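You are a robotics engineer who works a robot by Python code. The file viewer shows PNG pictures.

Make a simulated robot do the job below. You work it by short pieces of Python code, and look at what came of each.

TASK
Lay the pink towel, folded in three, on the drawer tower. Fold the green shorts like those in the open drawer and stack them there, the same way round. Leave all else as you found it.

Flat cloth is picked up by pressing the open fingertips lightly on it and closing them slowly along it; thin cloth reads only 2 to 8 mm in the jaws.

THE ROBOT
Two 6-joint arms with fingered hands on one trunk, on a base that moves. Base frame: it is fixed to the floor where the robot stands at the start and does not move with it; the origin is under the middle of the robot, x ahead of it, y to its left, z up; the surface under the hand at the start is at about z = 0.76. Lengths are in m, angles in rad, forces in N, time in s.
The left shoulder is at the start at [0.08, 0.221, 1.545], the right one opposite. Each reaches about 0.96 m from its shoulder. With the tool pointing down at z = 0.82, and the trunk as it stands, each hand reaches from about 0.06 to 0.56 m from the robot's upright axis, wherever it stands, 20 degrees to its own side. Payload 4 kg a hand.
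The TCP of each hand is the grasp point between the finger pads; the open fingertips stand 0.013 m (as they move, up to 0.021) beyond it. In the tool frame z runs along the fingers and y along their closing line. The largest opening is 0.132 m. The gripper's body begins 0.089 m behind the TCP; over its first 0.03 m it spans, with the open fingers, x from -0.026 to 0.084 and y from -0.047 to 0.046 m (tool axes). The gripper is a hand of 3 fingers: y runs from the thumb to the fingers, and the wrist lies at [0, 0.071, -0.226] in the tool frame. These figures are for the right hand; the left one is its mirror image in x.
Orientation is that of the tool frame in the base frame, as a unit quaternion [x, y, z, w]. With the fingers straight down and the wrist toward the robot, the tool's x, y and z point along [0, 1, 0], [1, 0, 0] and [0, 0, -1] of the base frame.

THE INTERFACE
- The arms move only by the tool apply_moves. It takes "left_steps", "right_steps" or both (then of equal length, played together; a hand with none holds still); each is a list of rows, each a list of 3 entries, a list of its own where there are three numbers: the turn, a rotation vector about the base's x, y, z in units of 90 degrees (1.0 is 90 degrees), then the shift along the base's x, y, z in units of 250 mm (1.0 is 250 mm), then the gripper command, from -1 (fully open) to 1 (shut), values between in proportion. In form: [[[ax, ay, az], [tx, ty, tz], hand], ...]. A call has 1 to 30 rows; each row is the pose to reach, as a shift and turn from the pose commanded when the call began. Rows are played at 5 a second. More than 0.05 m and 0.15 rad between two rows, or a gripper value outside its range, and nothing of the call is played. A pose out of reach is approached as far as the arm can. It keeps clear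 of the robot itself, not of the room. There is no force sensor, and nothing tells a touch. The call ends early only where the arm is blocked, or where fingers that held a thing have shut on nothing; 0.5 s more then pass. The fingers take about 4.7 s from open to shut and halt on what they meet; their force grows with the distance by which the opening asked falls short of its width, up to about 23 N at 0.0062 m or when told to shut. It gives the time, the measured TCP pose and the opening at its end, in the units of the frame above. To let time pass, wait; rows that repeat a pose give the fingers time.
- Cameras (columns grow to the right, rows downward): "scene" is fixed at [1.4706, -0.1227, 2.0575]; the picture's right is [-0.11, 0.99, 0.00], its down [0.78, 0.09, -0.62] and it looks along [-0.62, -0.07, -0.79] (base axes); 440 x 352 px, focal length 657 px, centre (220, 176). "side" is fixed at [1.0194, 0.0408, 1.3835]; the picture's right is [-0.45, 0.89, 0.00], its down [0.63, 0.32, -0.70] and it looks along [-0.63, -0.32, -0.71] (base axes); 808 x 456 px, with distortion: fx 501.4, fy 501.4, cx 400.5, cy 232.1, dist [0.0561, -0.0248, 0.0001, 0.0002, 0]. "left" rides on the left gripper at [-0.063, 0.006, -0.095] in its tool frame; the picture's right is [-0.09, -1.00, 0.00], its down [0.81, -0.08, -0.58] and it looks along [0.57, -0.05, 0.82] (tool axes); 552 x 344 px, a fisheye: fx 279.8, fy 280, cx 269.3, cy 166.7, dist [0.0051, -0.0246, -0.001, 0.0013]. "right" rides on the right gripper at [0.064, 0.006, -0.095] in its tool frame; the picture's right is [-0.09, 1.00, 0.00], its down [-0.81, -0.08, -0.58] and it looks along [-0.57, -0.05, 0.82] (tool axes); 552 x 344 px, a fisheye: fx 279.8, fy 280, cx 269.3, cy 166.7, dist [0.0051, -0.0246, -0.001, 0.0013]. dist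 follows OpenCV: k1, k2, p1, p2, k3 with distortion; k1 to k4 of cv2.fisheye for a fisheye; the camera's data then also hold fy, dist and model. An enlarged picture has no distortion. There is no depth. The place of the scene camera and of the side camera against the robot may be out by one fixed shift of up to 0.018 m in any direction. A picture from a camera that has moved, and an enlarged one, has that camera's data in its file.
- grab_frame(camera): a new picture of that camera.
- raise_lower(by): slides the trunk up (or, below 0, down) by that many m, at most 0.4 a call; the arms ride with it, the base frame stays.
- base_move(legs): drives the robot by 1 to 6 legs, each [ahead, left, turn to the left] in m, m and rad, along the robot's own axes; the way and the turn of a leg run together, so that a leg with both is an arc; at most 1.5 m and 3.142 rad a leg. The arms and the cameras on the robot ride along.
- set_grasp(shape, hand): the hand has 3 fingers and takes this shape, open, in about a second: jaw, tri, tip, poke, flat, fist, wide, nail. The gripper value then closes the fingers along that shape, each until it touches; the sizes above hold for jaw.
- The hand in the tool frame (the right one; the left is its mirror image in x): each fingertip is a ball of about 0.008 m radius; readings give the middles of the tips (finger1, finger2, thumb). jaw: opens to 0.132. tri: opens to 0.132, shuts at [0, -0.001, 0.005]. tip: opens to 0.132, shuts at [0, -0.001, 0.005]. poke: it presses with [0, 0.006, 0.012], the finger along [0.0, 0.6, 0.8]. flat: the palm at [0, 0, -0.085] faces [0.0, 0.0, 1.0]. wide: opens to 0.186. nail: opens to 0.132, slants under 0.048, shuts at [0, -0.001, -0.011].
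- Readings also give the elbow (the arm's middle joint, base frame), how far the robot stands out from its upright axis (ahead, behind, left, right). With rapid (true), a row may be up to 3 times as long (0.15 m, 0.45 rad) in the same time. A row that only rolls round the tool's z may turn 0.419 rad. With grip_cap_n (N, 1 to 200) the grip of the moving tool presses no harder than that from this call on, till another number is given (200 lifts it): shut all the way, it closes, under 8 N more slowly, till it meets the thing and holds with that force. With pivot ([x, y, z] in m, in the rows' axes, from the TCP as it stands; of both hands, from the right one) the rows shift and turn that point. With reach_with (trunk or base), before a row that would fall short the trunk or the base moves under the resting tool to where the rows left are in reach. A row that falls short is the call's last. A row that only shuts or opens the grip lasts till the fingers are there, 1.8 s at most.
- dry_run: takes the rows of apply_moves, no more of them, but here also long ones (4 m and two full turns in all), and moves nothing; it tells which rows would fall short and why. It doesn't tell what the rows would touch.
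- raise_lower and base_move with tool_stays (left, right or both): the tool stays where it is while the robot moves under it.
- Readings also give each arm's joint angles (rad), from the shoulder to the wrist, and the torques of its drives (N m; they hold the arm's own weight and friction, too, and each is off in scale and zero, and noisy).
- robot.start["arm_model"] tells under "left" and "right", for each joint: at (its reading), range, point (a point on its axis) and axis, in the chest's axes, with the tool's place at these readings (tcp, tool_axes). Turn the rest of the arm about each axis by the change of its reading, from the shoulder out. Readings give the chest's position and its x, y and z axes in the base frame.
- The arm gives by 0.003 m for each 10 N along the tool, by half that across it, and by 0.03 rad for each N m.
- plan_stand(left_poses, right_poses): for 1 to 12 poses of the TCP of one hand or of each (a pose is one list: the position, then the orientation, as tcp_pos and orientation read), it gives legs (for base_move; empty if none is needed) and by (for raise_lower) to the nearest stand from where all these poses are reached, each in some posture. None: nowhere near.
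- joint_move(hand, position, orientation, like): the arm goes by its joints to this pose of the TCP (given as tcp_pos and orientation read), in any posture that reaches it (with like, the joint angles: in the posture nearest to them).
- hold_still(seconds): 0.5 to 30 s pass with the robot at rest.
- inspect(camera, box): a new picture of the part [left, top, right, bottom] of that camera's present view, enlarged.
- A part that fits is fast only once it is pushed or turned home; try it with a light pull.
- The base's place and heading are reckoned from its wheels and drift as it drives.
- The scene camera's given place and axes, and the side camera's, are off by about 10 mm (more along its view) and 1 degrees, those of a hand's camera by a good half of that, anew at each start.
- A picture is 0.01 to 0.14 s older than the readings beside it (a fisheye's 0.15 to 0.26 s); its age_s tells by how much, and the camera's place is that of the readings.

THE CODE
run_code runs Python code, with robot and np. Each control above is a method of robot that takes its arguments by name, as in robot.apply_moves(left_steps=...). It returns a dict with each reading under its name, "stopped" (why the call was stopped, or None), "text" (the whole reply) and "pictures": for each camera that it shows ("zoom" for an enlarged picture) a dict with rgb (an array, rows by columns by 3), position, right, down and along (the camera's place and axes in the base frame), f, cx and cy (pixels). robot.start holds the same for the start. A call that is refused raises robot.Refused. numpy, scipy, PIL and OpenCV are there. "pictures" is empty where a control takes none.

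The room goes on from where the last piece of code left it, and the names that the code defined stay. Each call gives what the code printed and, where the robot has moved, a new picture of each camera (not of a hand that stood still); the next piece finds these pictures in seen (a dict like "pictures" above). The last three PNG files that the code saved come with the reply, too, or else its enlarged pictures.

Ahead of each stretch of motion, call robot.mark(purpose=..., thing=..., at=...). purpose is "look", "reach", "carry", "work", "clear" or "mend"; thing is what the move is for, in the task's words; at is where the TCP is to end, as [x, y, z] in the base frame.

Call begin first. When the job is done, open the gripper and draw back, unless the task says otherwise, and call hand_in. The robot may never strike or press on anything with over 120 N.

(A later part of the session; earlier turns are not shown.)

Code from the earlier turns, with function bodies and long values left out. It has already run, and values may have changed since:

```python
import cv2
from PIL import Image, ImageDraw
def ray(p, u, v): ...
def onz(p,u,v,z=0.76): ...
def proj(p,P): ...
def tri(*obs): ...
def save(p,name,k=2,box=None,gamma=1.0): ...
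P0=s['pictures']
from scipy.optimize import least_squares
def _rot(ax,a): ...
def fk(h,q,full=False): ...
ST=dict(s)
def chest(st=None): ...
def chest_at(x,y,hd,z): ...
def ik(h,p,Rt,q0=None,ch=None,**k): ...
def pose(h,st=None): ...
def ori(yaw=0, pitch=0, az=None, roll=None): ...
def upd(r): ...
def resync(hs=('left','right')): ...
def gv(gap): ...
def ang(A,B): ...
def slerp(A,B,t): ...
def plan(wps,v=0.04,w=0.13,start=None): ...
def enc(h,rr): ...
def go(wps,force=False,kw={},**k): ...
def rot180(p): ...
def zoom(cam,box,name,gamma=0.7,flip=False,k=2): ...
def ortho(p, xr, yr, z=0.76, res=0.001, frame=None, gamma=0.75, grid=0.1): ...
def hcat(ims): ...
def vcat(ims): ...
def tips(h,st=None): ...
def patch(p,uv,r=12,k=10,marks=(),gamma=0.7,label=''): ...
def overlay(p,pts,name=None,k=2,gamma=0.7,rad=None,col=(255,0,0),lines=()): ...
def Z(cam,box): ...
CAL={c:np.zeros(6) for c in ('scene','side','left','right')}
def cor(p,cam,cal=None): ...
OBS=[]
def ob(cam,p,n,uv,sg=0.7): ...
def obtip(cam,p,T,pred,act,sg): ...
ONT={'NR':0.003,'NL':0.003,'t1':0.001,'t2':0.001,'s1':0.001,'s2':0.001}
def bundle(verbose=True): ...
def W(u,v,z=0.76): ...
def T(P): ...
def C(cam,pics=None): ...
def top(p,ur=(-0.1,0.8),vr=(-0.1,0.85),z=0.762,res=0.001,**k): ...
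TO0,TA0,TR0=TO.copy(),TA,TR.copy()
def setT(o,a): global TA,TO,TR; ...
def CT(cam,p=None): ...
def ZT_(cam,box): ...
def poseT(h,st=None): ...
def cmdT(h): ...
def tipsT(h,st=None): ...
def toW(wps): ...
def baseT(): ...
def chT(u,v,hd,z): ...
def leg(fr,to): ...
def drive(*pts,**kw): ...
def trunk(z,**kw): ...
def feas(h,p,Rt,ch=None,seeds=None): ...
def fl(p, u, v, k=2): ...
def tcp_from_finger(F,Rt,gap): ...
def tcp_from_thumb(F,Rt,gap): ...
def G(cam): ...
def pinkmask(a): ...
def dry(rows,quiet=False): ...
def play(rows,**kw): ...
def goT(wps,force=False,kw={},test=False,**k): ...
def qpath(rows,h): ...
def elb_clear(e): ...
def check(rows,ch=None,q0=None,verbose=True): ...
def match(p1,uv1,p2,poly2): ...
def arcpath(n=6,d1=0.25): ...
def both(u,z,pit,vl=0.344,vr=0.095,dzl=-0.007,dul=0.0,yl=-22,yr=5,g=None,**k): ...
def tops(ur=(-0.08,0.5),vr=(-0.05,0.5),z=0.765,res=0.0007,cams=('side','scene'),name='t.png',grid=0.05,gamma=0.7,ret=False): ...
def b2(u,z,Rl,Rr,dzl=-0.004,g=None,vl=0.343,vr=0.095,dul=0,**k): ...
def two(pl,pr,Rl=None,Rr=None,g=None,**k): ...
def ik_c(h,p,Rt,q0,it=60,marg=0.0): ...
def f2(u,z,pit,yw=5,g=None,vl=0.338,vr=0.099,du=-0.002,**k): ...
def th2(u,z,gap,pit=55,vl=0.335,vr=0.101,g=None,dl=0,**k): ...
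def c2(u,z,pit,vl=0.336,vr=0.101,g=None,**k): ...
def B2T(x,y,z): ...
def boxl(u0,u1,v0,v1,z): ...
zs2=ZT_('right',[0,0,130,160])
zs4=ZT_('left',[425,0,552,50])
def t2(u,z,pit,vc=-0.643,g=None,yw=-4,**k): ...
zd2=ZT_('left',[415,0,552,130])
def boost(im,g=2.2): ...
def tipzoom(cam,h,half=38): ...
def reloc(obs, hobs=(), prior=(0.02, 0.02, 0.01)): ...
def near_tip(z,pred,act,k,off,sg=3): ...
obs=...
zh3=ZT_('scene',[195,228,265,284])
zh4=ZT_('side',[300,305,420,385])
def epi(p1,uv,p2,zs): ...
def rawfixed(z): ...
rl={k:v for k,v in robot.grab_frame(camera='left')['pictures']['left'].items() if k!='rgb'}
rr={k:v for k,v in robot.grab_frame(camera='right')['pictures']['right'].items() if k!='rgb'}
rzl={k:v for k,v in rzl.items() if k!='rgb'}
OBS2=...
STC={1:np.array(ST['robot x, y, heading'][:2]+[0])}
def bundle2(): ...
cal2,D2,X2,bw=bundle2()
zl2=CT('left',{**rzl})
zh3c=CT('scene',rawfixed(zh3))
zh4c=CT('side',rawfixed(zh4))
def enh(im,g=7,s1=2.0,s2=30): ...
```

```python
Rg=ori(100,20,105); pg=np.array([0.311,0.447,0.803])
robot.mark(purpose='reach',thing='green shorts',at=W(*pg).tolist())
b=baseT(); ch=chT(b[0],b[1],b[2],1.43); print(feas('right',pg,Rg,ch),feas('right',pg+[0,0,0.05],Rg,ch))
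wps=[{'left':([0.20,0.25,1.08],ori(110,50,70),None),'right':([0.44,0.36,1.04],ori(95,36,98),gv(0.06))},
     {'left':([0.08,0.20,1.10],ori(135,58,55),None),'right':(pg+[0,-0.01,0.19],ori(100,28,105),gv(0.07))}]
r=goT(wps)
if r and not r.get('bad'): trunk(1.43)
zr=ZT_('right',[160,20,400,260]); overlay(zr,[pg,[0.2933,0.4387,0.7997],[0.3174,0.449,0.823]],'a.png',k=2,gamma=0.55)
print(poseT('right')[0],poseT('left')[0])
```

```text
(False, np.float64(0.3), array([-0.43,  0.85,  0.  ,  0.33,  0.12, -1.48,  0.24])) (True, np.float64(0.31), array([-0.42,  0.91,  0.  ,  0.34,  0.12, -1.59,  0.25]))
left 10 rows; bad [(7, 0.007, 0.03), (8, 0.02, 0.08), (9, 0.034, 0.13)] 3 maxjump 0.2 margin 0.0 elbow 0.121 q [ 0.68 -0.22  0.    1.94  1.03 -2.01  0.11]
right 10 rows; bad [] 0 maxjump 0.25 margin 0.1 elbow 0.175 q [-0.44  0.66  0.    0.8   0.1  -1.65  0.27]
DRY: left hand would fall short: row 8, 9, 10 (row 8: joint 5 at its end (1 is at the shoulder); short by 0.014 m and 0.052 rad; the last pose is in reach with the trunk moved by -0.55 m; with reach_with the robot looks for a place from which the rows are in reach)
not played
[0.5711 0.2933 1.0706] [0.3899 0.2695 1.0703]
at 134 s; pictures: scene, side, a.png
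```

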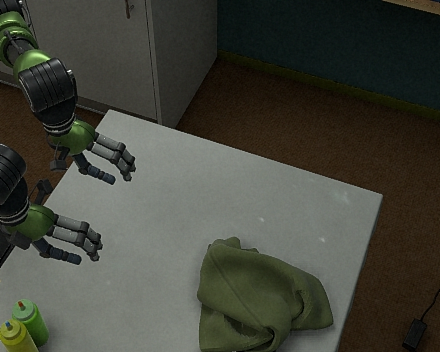

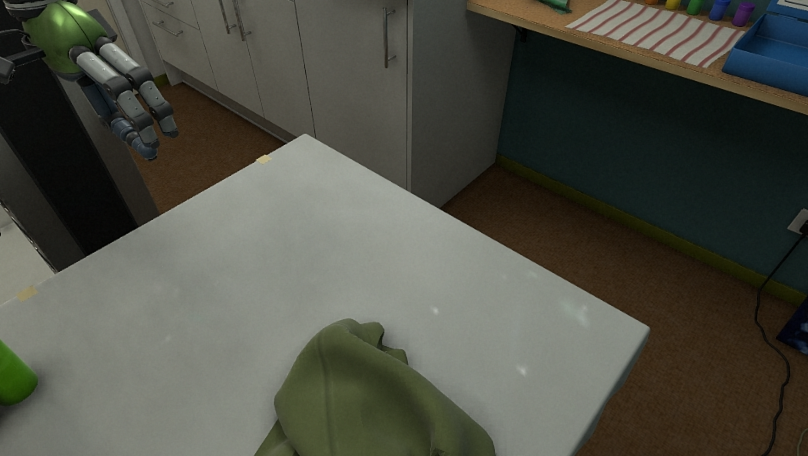

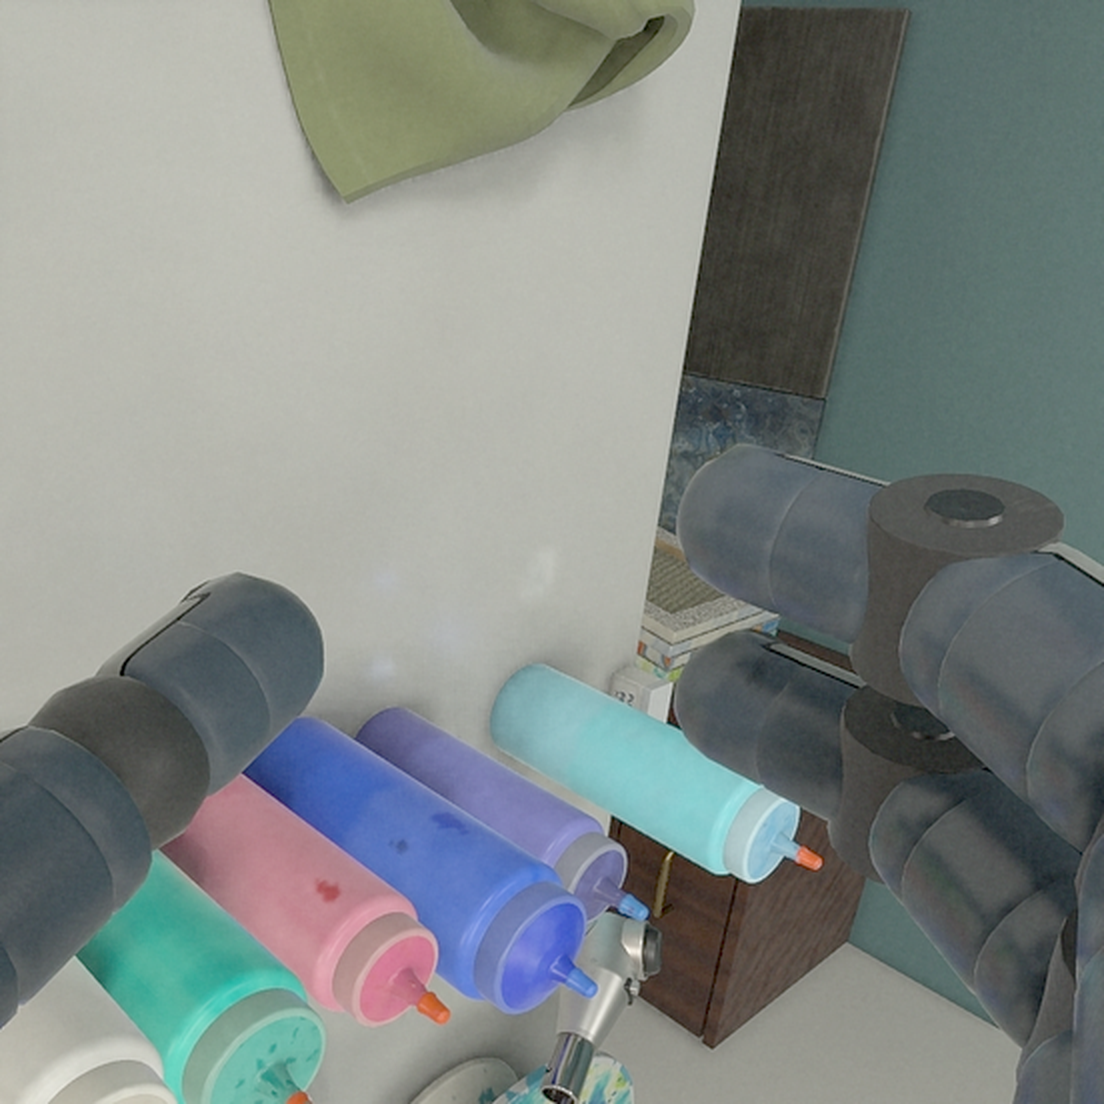

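```python
Rg=ori(100,27,108); pg=np.array([0.311,0.447,0.802])
ch=chT(b[0],b[1],b[2],1.40); print(feas('right',pg,Rg,ch),feas('right',pg+[0,0,0.05],Rg,ch))
wps=[{'left':([0.22,0.26,1.10],ori(112,52,85),None),'right':([0.44,0.36,1.05],ori(95,38,98),gv(0.06))},
     {'left':([0.10,0.23,1.12],ori(150,62,78),None),'right':(pg+[0,-0.008,0.225],ori(100,33,108),gv(0.07))}]
r=goT(wps)
if r and not r.get('bad'):
    trunk(1.40)
    zr=ZT_('right',[160,20,400,260]); overlay(zr,[pg,[0.2933,0.4387,0.7997],[0.3174,0.449,0.823]],'a.png',k=2,gamma=0.55)
print(poseT('right')[0],poseT('left')[0])
```

```text
(True, np.float64(0.45), array([-0.42,  0.73,  0.  ,  0.62,  0.12, -1.56,  0.24])) (True, np.float64(0.25), array([-0.42,  0.67,  0.  ,  0.88,  0.12, -1.75,  0.26]))
left 11 rows; bad [] 0 maxjump 0.15 margin 0.18 elbow 0.083 q [ 0.63 -0.32  0.    2.12  1.03 -1.78  0.25]
right 11 rows; bad [] 0 maxjump 0.14 margin 0.11 elbow 0.174 q [-0.43  0.57  0.    1.05  0.11 -1.72  0.26]
left [0.1006 0.2308 1.1193] err [ 0.0006  0.0008 -0.0007] 0.008 gap 0.0399 t 138.0 tips(tool) [[-0.012, 0.0283, 0.0049], [0.012, 0.0277, 0.0049], [0.0004, -0.0293, 0.0039]]
right [0.3119 0.4405 1.026 ] err [ 0.0009  0.0015 -0.001 ] 0.002 gap 0.069 t 138.0 tips(tool) [[0.0122, 0.0429, 0.0052], [-0.0118, 0.0432, 0.005], [-0.0001, -0.044, 0.0043]]
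chest [0.6077, -0.8757, 1.4001] None
[0.3118 0.4403 0.8547] [0.101  0.2309 0.9478]
at 141 s; pictures: scene, right, left, side, a.png
```

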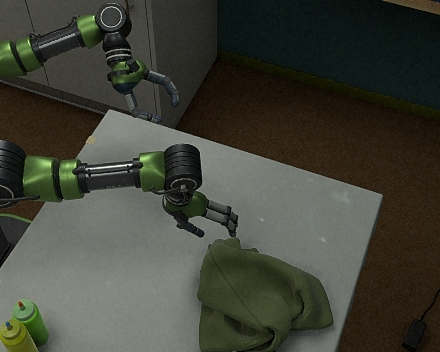

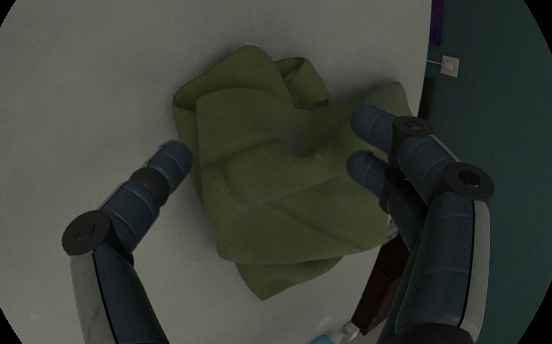

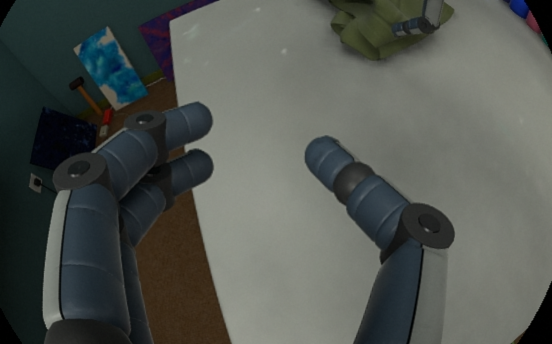

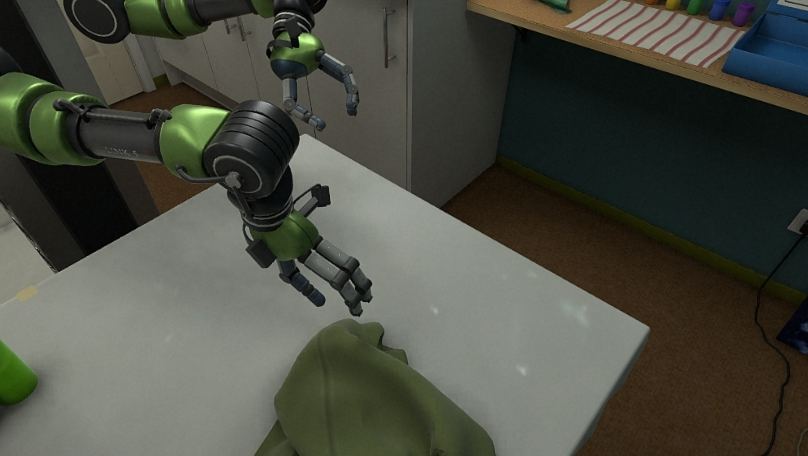

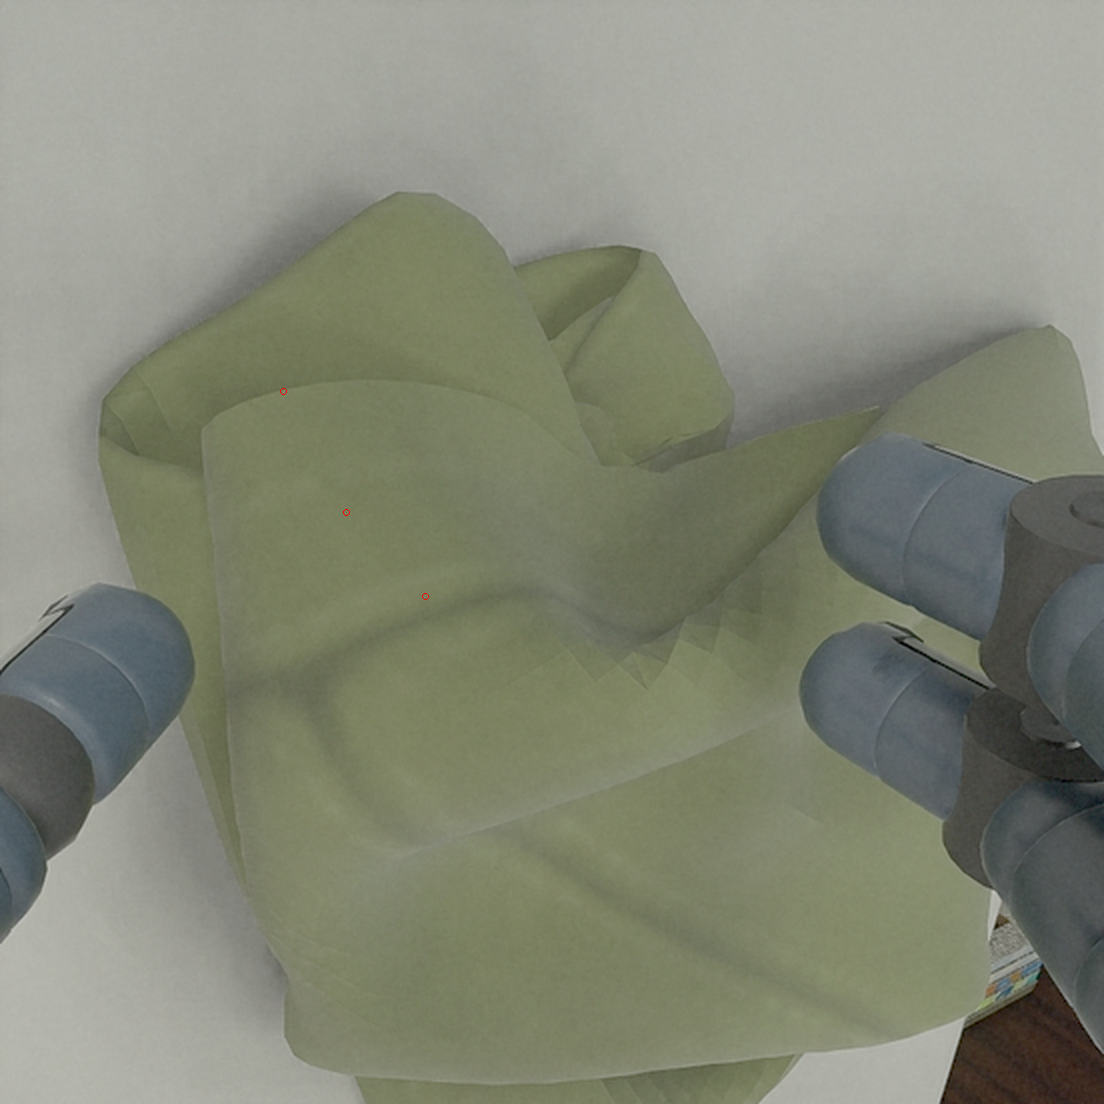

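```python
zr2=ZT_('right',[290,60,420,160]); zl3=ZT_('left',[320,0,420,70])
boost(overlay(zr2,[],k=2.2,gamma=0.55),2.0).save('a.png'); boost(overlay(zl3,[],k=2.2,gamma=0.55),2.0).save('b.png')
print(np.array(epi(zr,(880/2,408/2),None,[0.765,0.775,0.785,0.795])))
```

```text
[[0.312  0.6107 0.765 ]
 [0.3094 0.5979 0.775 ]
 [0.3068 0.5851 0.785 ]
 [0.3042 0.5723 0.795 ]]
at 141 s; pictures: a.png, b.png
```

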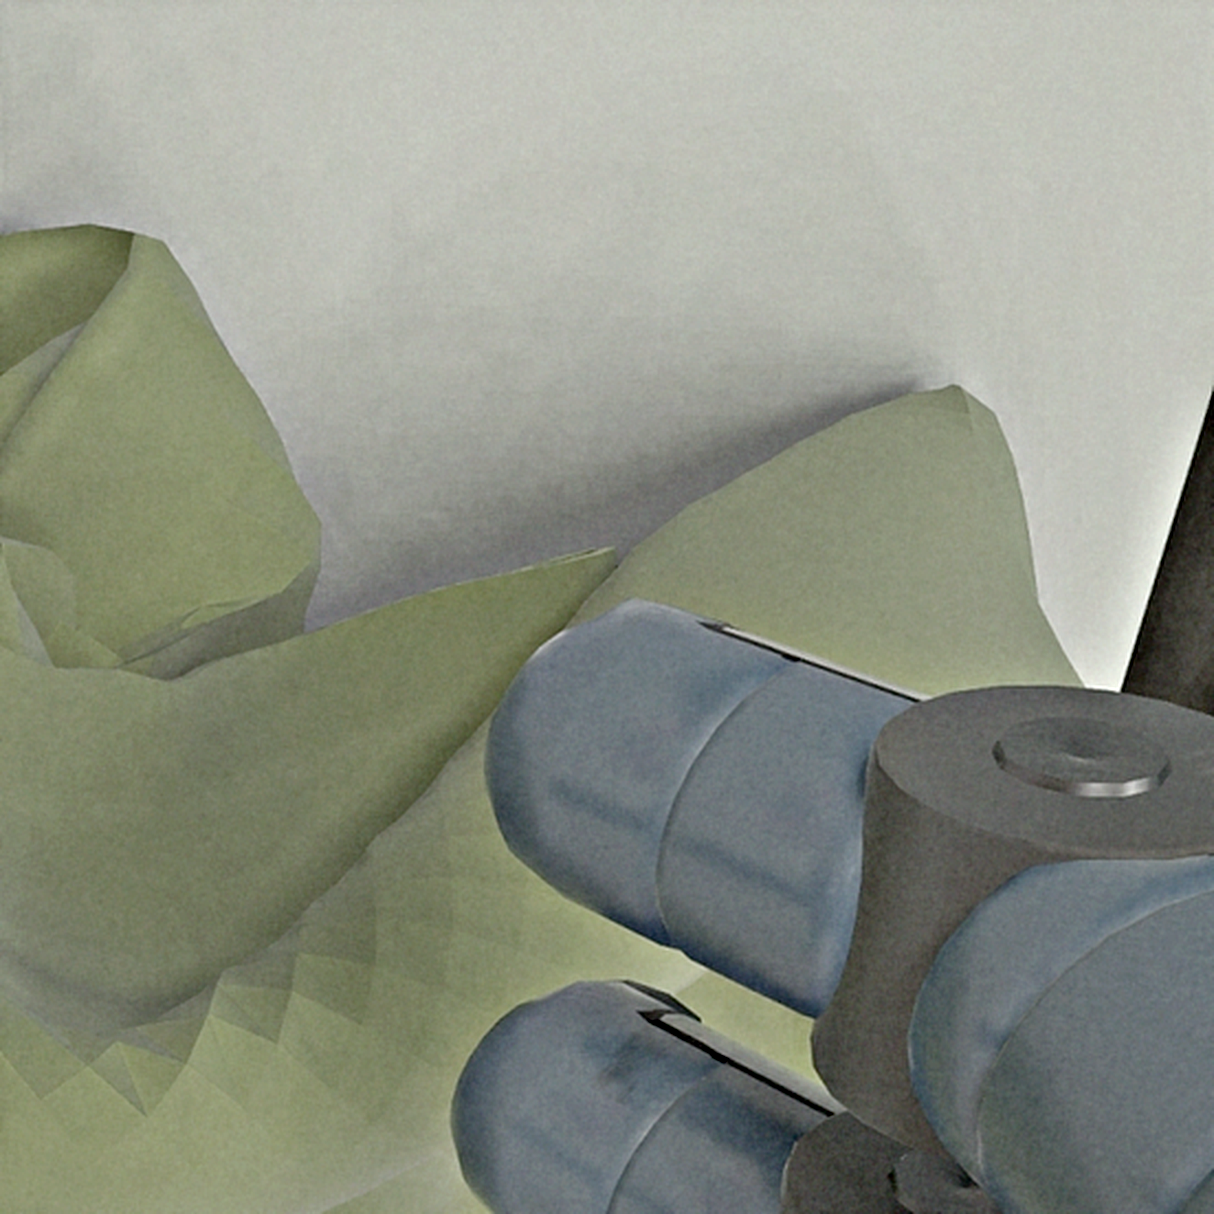

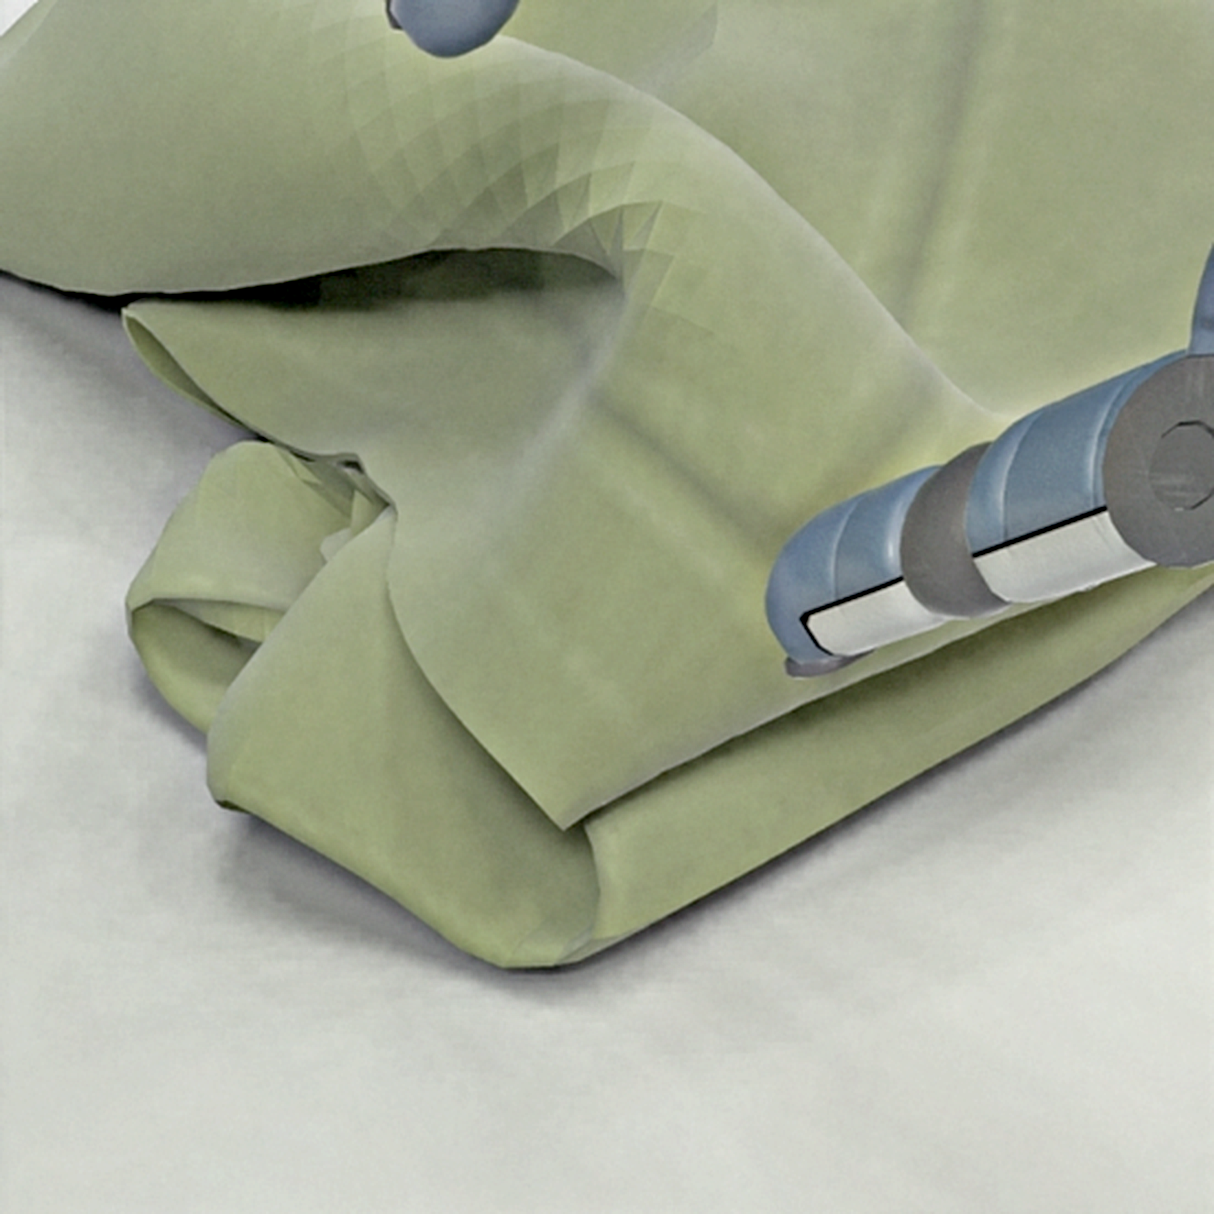

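```python
W1,e=tri((zl3,127/2.2,312/2.2),(zr2,612/2.2,550/2.2)); print('W1',W1,e)
print('valley',tri((zl3,358/2.2,455/2.2),(zr2,165/2.2,680/2.2)))
print('hood fold',tri((zl3,565/2.2,828/2.2),(zr,205/2,430/2)))
print('crease apex',tri((zl3,620/2.2,270/2.2),(zr2,100/2.2,1045/2.2)))
print('K2',tri((zl3,132/2.2,608/2.2),(zr2,135/2.2,235/2.2)))
print('junction',tri((zl3,790/2.2,570/2.2),(zr,312/2,690/2)))
polyL=np.array([(127,312),(170,365),(215,405),(270,440),(358,455)])/2.2
for q in[(520,567),(420,592),(320,630)]: print(q,match(zr2,np.array(q)/2.2,zl3,polyL))
polyL=np.array([(0,272),(90,292),(200,290),(300,275),(400,252),(500,247),(600,262)])/2.2
for q in[(700,497),(615,570),(480,730),(380,840)]: print('overhang',q,match(zr2,np.array(q)/2.2,zl3,polyL))
```

```text
W1 [0.3086 0.5919 0.7783] [0.001, 0.001]
valley (array([0.3155, 0.519 , 0.7869]), [0.0011, 0.0011])
hood fold (array([0.3043, 0.4323, 0.7793]), [0.0023, 0.0023])
crease apex (array([0.332 , 0.4823, 0.826 ]), [0.0012, 0.0012])
K2 (array([0.2763, 0.5192, 0.7754]), [0.0009, 0.0009])
junction (array([0.3407, 0.441 , 0.8005]), [0.0011, 0.0011])
(520, 567) (array([0.31  , 0.5813, 0.7757]), np.float64(5.5361279409007366e-05))
(420, 592) (array([0.3124, 0.5679, 0.7736]), np.float64(1.5874726039814143e-05))
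(320, 630) (array([0.3158, 0.5541, 0.7728]), np.float64(6.808835781230016e-06))
overhang (700, 497) (array([0.3037, 0.6111, 0.7753]), np.float64(0.0001147393831388821))
overhang (615, 570) (array([0.3102, 0.5922, 0.7803]), np.float64(0.00012068944080094815))
overhang (480, 730) (array([0.3219, 0.5582, 0.794 ]), np.float64(0.00012228095770638834))
overhang (380, 840) (array([0.3249, 0.5273, 0.8108]), np.float64(1.8046168589470085e-05))
at 141 s; pictures: none, as the robot has not moved
```

```python
Rg=ori(96,25,104); pg=np.array([0.316,0.470,0.802])
robot.mark(purpose='reach',thing='green shorts',at=W(*pg).tolist())
r=goT([{'right':(pg+[0,-0.004,0.022],Rg,gv(0.058)),'v':0.015},{'right':(pg,Rg,None),'n':3},{'right':(pg,Rg,1.0),'n':11},{'n':2}])
zr=ZT_('right',[160,20,400,260]); zl3=ZT_('left',[320,0,420,70])
hcat([overlay(zr,[],k=1.5,gamma=0.55),overlay(zl3,[],k=1.5,gamma=0.55)]).save('a.png')
```

```text
right 19 rows; bad [(4, 0.005, 0.01), (5, 0.008, 0.02), (6, 0.008, 0.02), (7, 0.008, 0.02)] 15 maxjump 0.3 margin 0.3 elbow 0.363 q [-0.4   0.89  0.    0.33  0.14 -1.44  0.26]
DRY: right hand would fall short: row 5, 6, 7, 8, 9, 10, 11, 12, 13, 14, 15, 16, 17, 18, 19 (row 5: the arm is stretched; short by 0.004 m and 0.0 rad; the last pose is in reach with the trunk moved by -0.15 m; with reach_with the robot looks for a place from which the rows are in reach)
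not played
at 141 s; pictures: scene, side, a.png
```

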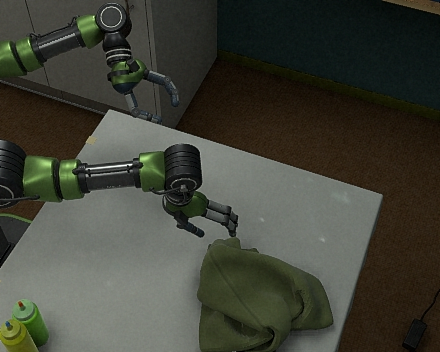

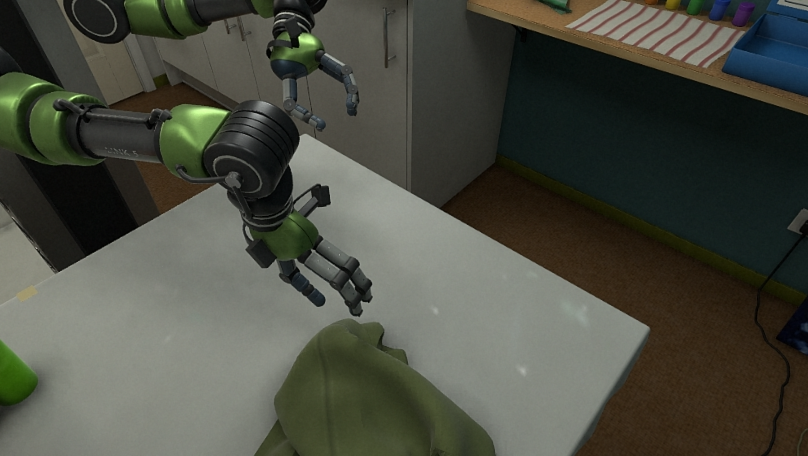

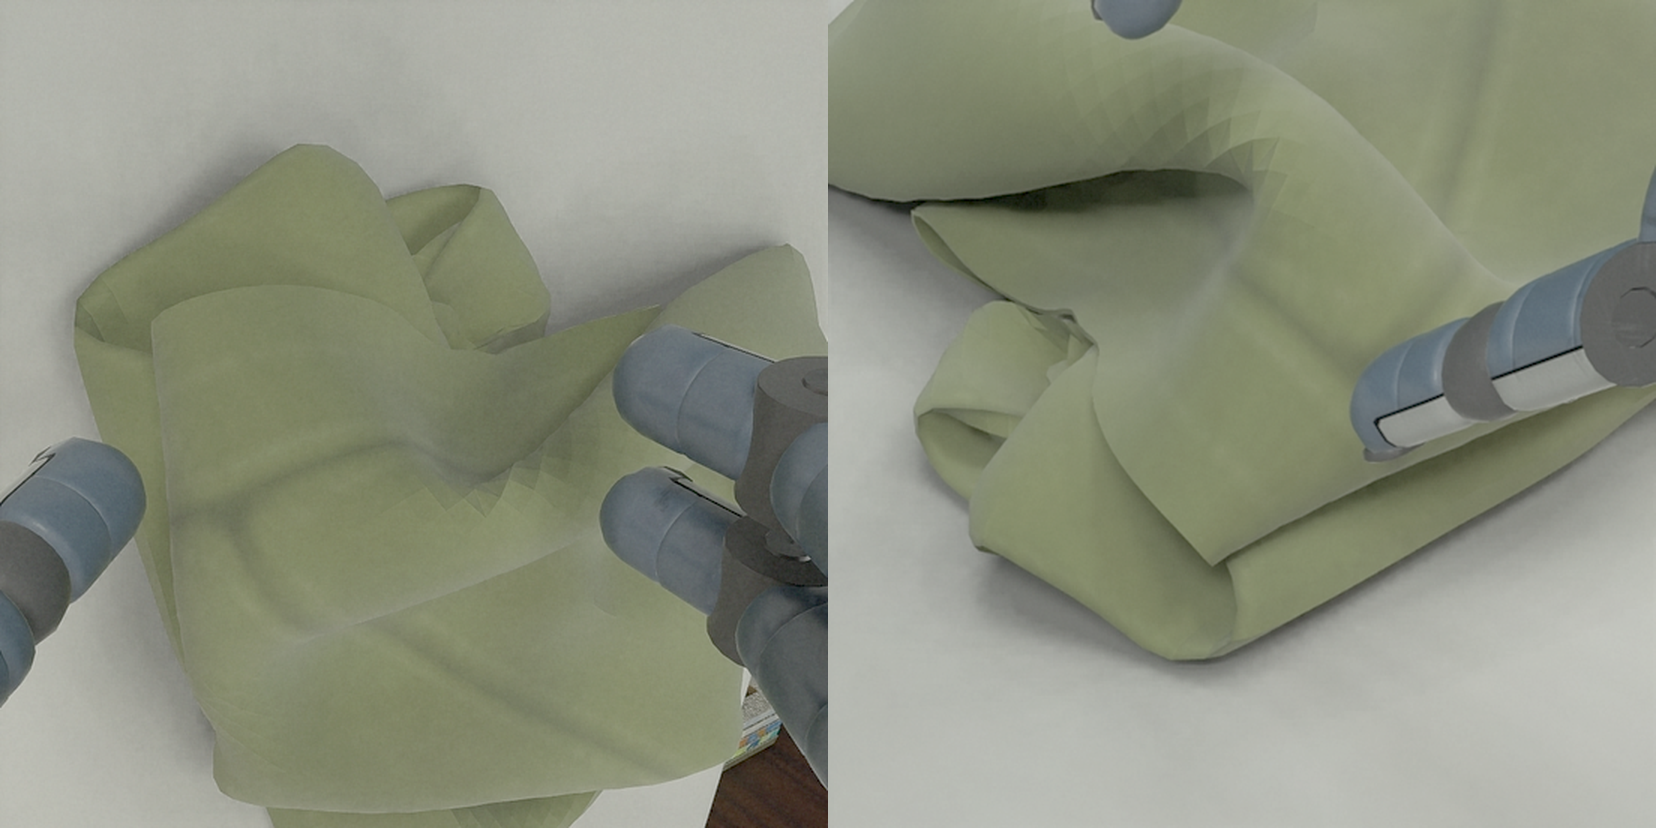

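```python
Rg=ori(108,30,118); pg=np.array([0.316,0.468,0.803]); print(feas('right',pg,Rg))
r=goT([{'right':(pg+[0,-0.004,0.024],Rg,gv(0.054)),'v':0.015},{'right':(pg,Rg,None),'n':3},{'right':(pg,Rg,1.0),'n':10},{'n':2}])
zr=ZT_('right',[160,20,400,260]); zl3=ZT_('left',[320,0,420,70])
hcat([overlay(zr,[],k=1.5,gamma=0.55),overlay(zl3,[],k=1.5,gamma=0.55)]).save('a.png')
```

```text
(True, np.float64(0.44), array([-0.38,  0.81,  0.  ,  0.47,  0.1 , -1.45,  0.04]))
right 18 rows; bad [] 0 maxjump 0.14 margin 0.32 elbow 0.357 q [-0.38  0.81  0.    0.47  0.1  -1.45  0.04]
right [0.3163 0.4675 0.8024] err [ 0.0003 -0.0005 -0.0006] 0.005 gap 0.0099 t 146.3 tips(tool) [[0.0119, 0.0067, 0.0031], [-0.0119, 0.0083, 0.0041], [-0.0007, -0.0071, 0.0]]
at 147 s; pictures: scene, right, side, a.png
```

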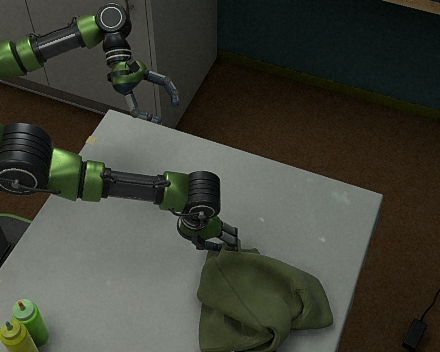

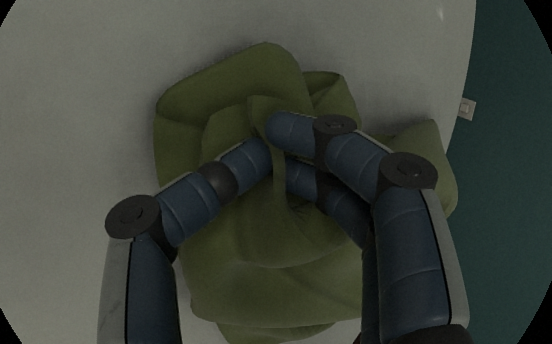

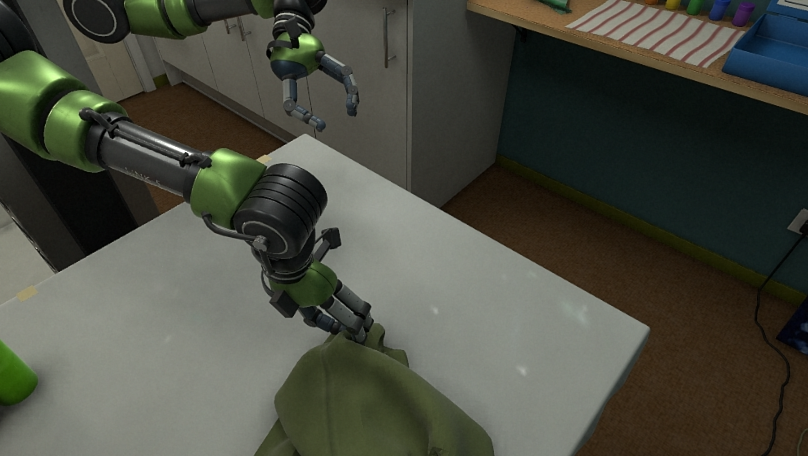

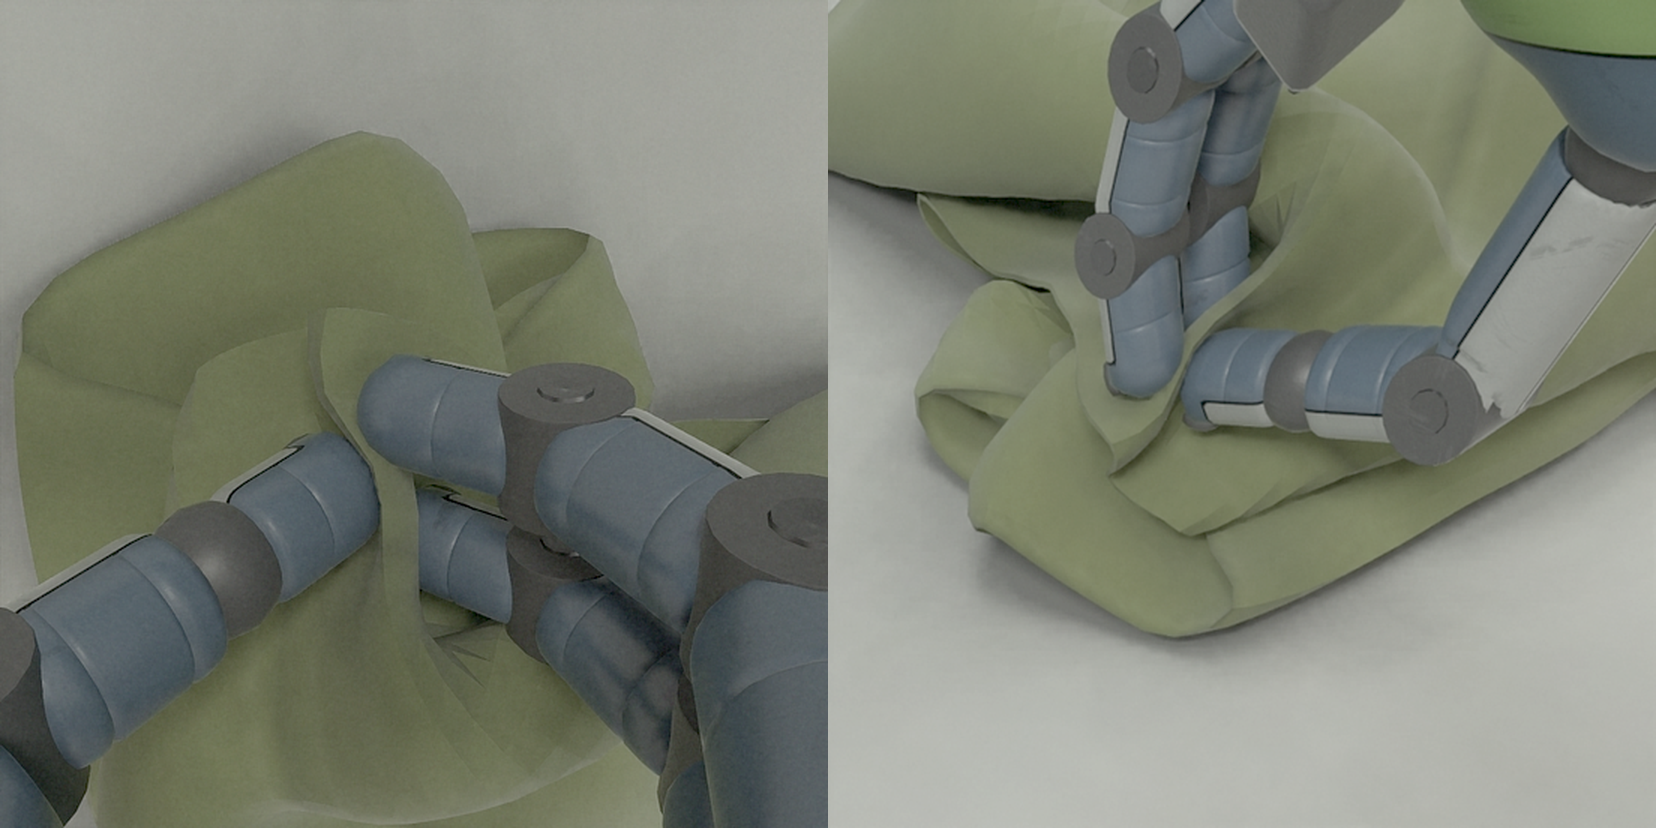

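```python
robot.mark(purpose='work',thing='green shorts',at=W(0.34,0.34,1.30).tolist())
ch=chT(b[0],b[1],b[2],1.58)
for yw,pit,az in((160,45,100),(160,55,100),(175,40,100),(175,50,100),(190,40,100)): print(yw,pit,az,feas('right',[0.34,0.34,1.30],ori(yw,pit,az),ch))
trunk(1.58)
print(poseT('right')[0],poseT('left')[0])
```

```text
160 45 100 (False, np.float64(0.0), array([-0.68,  0.31,  0.  ,  2.03, -0.86, -2.01, -0.83]))
160 55 100 (False, np.float64(0.0), array([-0.73,  0.29,  0.  ,  2.07, -0.92, -2.01, -0.74]))
175 40 100 (False, np.float64(0.0), array([-0.69,  0.36,  0.  ,  2.  , -0.98, -2.01, -1.15]))
175 50 100 (True, np.float64(0.0), array([-0.75,  0.33,  0.  ,  2.05, -1.04, -2.  , -1.05]))
190 40 100 (True, np.float64(0.03), array([-0.73,  0.38,  0.  ,  2.01, -1.07, -1.98, -1.4 ]))
chest [0.6079, -0.8749, 1.5798] None
[0.316  0.4678 0.9819] [0.1009 0.2307 1.1259]
at 150 s; pictures: scene, right, left, side
```

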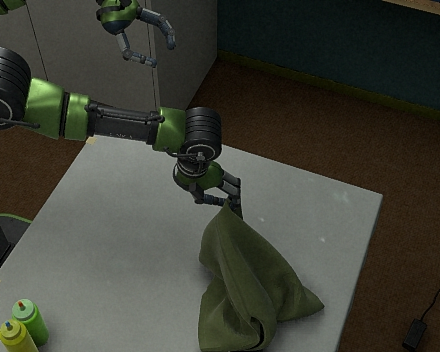

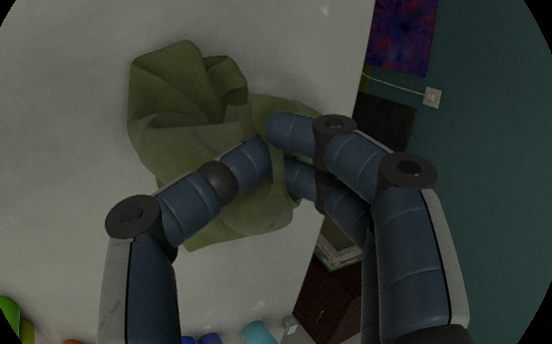

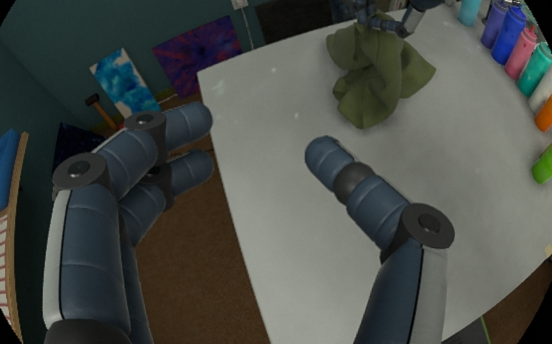

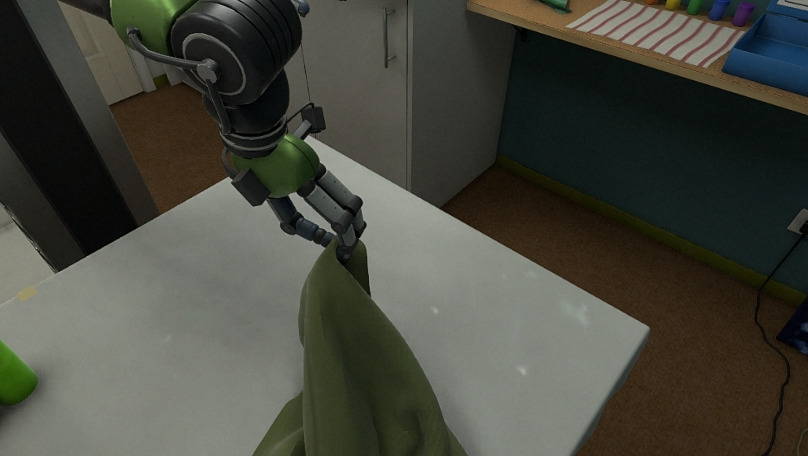

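```python
for yw,pit,az in((170,45,125),(170,50,125),(180,40,125),(180,48,125)): print(yw,pit,az,feas('right',[0.34,0.37,1.31],ori(yw,pit,az)))
wps=[{'right':([0.335,0.46,1.14],ori(138,38,122),None),'v':0.025},{'right':([0.34,0.37,1.31],ori(175,48,125),None),'v':0.025},{'n':3}]
r=goT(wps)
```

```text
170 45 125 (False, np.float64(0.0), array([-0.51,  0.39,  0.  ,  2.04, -0.51, -2.01, -1.01]))
170 50 125 (False, np.float64(0.0), array([-0.51,  0.37,  0.  ,  2.08, -0.5 , -2.01, -0.97]))
180 40 125 (False, np.float64(0.0), array([-0.53,  0.43,  0.  ,  2.01, -0.61, -2.01, -1.22]))
180 48 125 (True, np.float64(0.03), array([-0.53,  0.39,  0.  ,  2.08, -0.58, -1.98, -1.15]))
right 18 rows; bad [] 0 maxjump 0.18 margin 0.0 elbow 0.286 q [-0.52  0.39  0.    2.07 -0.55 -2.01 -1.07]
DRY: right hand would fall short: row 14, 15, 16, 17, 18 (row 14: joint 5 at its end (1 is at the shoulder); short by 0.027 m and 0.07 rad; no clear posture reaches the last pose from here; it does with the base 0.0 m ahead and 0.1 to the left; it does with the tool turned by [0.105, 0.192, 0.157] rad about the base axes; with reach_with the robot looks for a place from which the rows are in reach)
not played
at 151 s; pictures: scene, side
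```

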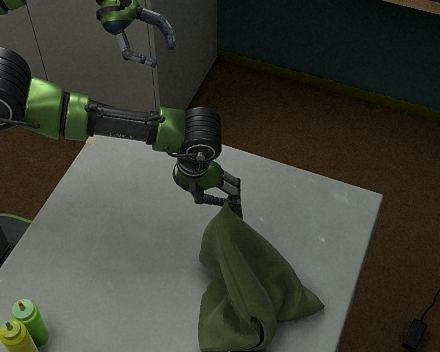

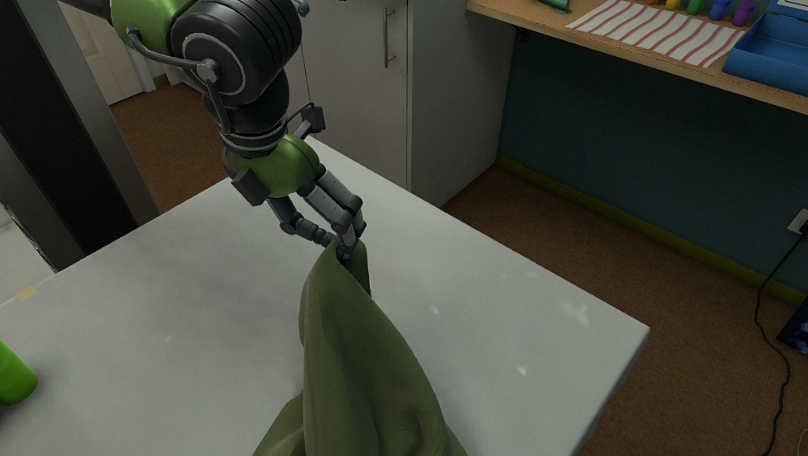

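```python
wps=[{'right':([0.335,0.46,1.12],ori(135,38,122),None),'v':0.025},{'right':([0.335,0.385,1.25],ori(168,49,122),None),'v':0.025},{'n':3}]
r=goT(wps)
```

```text
right 16 rows; bad [] 0 maxjump 0.19 margin 0.08 elbow 0.269 q [-0.52  0.33  0.    1.96 -0.51 -1.91 -0.87]
right [0.3358 0.3841 1.2504] err [ 0.0008 -0.0009  0.0004] 0.004 gap 0.0096 t 154.1 tips(tool) [[0.0125, 0.0058, 0.0029], [-0.0113, 0.0074, 0.0031], [-0.0007, -0.0071, 0.0]]
at 154 s; pictures: scene, right, side
```

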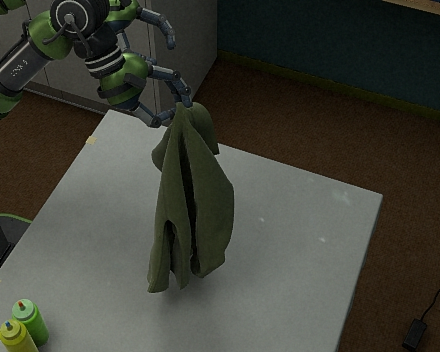

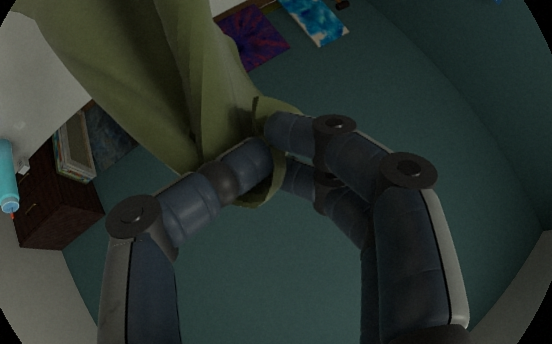

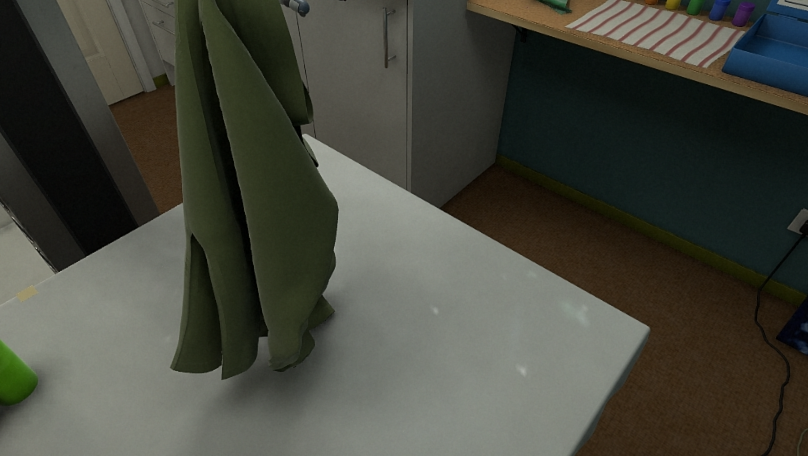

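```python
upd(robot.hold_still(seconds=1.5))
gl,gr=G('left'),G('right')
hcat([overlay(gl,[],k=1.7,gamma=0.5),overlay(gr,[],k=1.7,gamma=0.5)]).save('a.png')
za=ZT_('side',[160,0,360,230]); zb=ZT_('scene',[135,90,245,220])
hcat([overlay(za,[],k=2,gamma=0.5).crop((300,0,1300,910)),overlay(zb,[],k=2.5,gamma=0.5)]).save('b.png')
```

```text
at 161 s; pictures: scene, side, a.png
```

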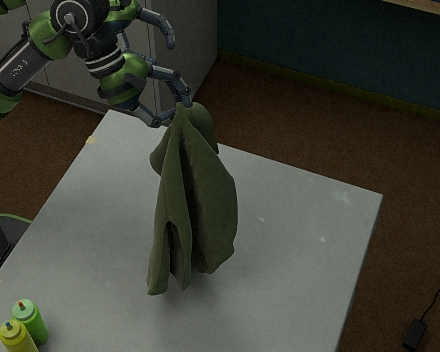

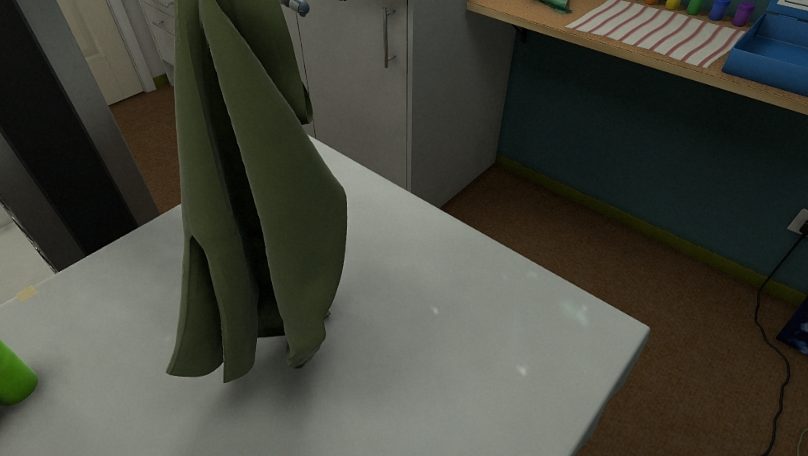

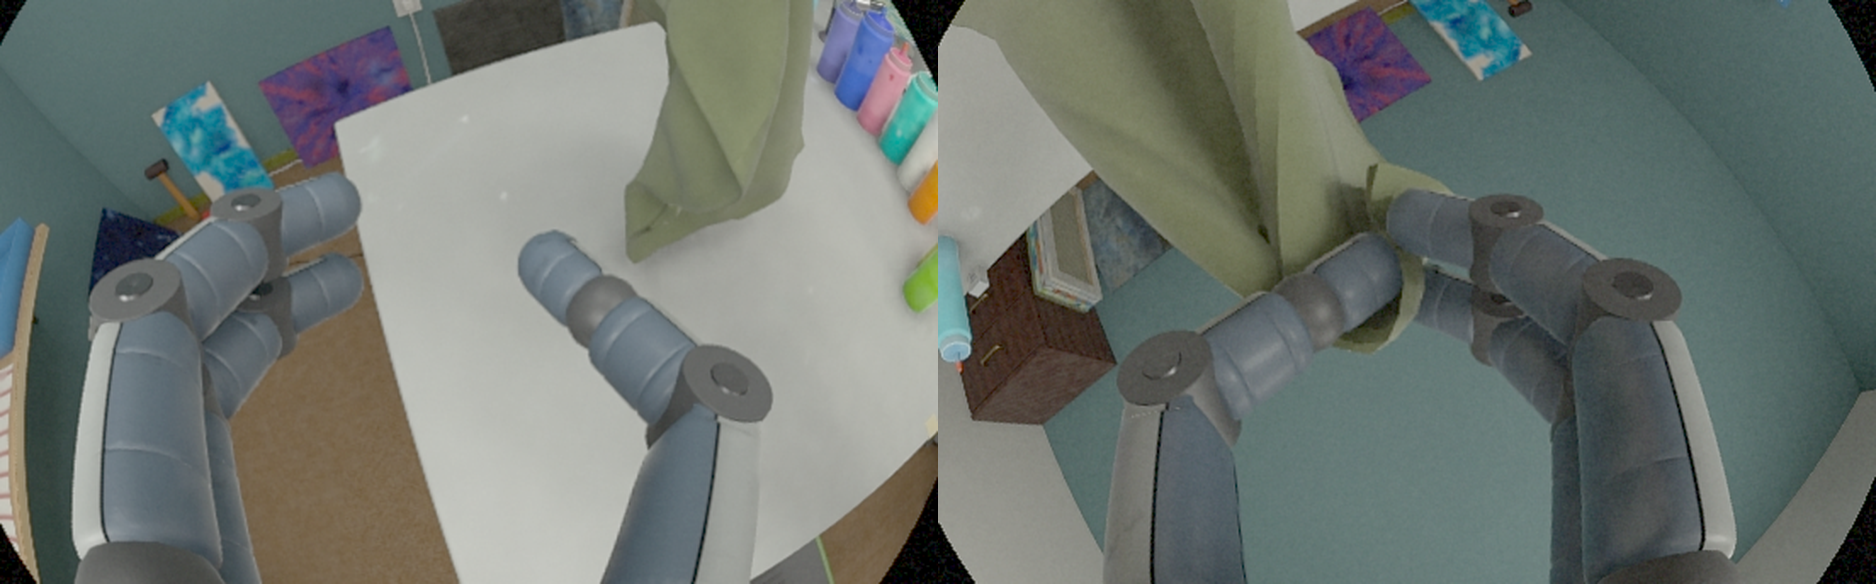

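```python
za=ZT_('side',[160,0,360,230]); zb=ZT_('scene',[135,90,245,220])
hcat([boost(overlay(za,[],k=2,gamma=0.5),1.6).crop((300,0,1300,910)),boost(overlay(zb,[],k=2.5,gamma=0.5),1.6)]).save('b1.png')
zl=ZT_('left',[340,0,520,170]); zr=ZT_('right',[60,0,300,170])
hcat([boost(overlay(zl,[],k=1.7,gamma=0.5),1.6),boost(overlay(zr,[],k=1.7,gamma=0.5),1.6)]).save('b2.png')
```

```text
at 161 s; pictures: b2.png
```

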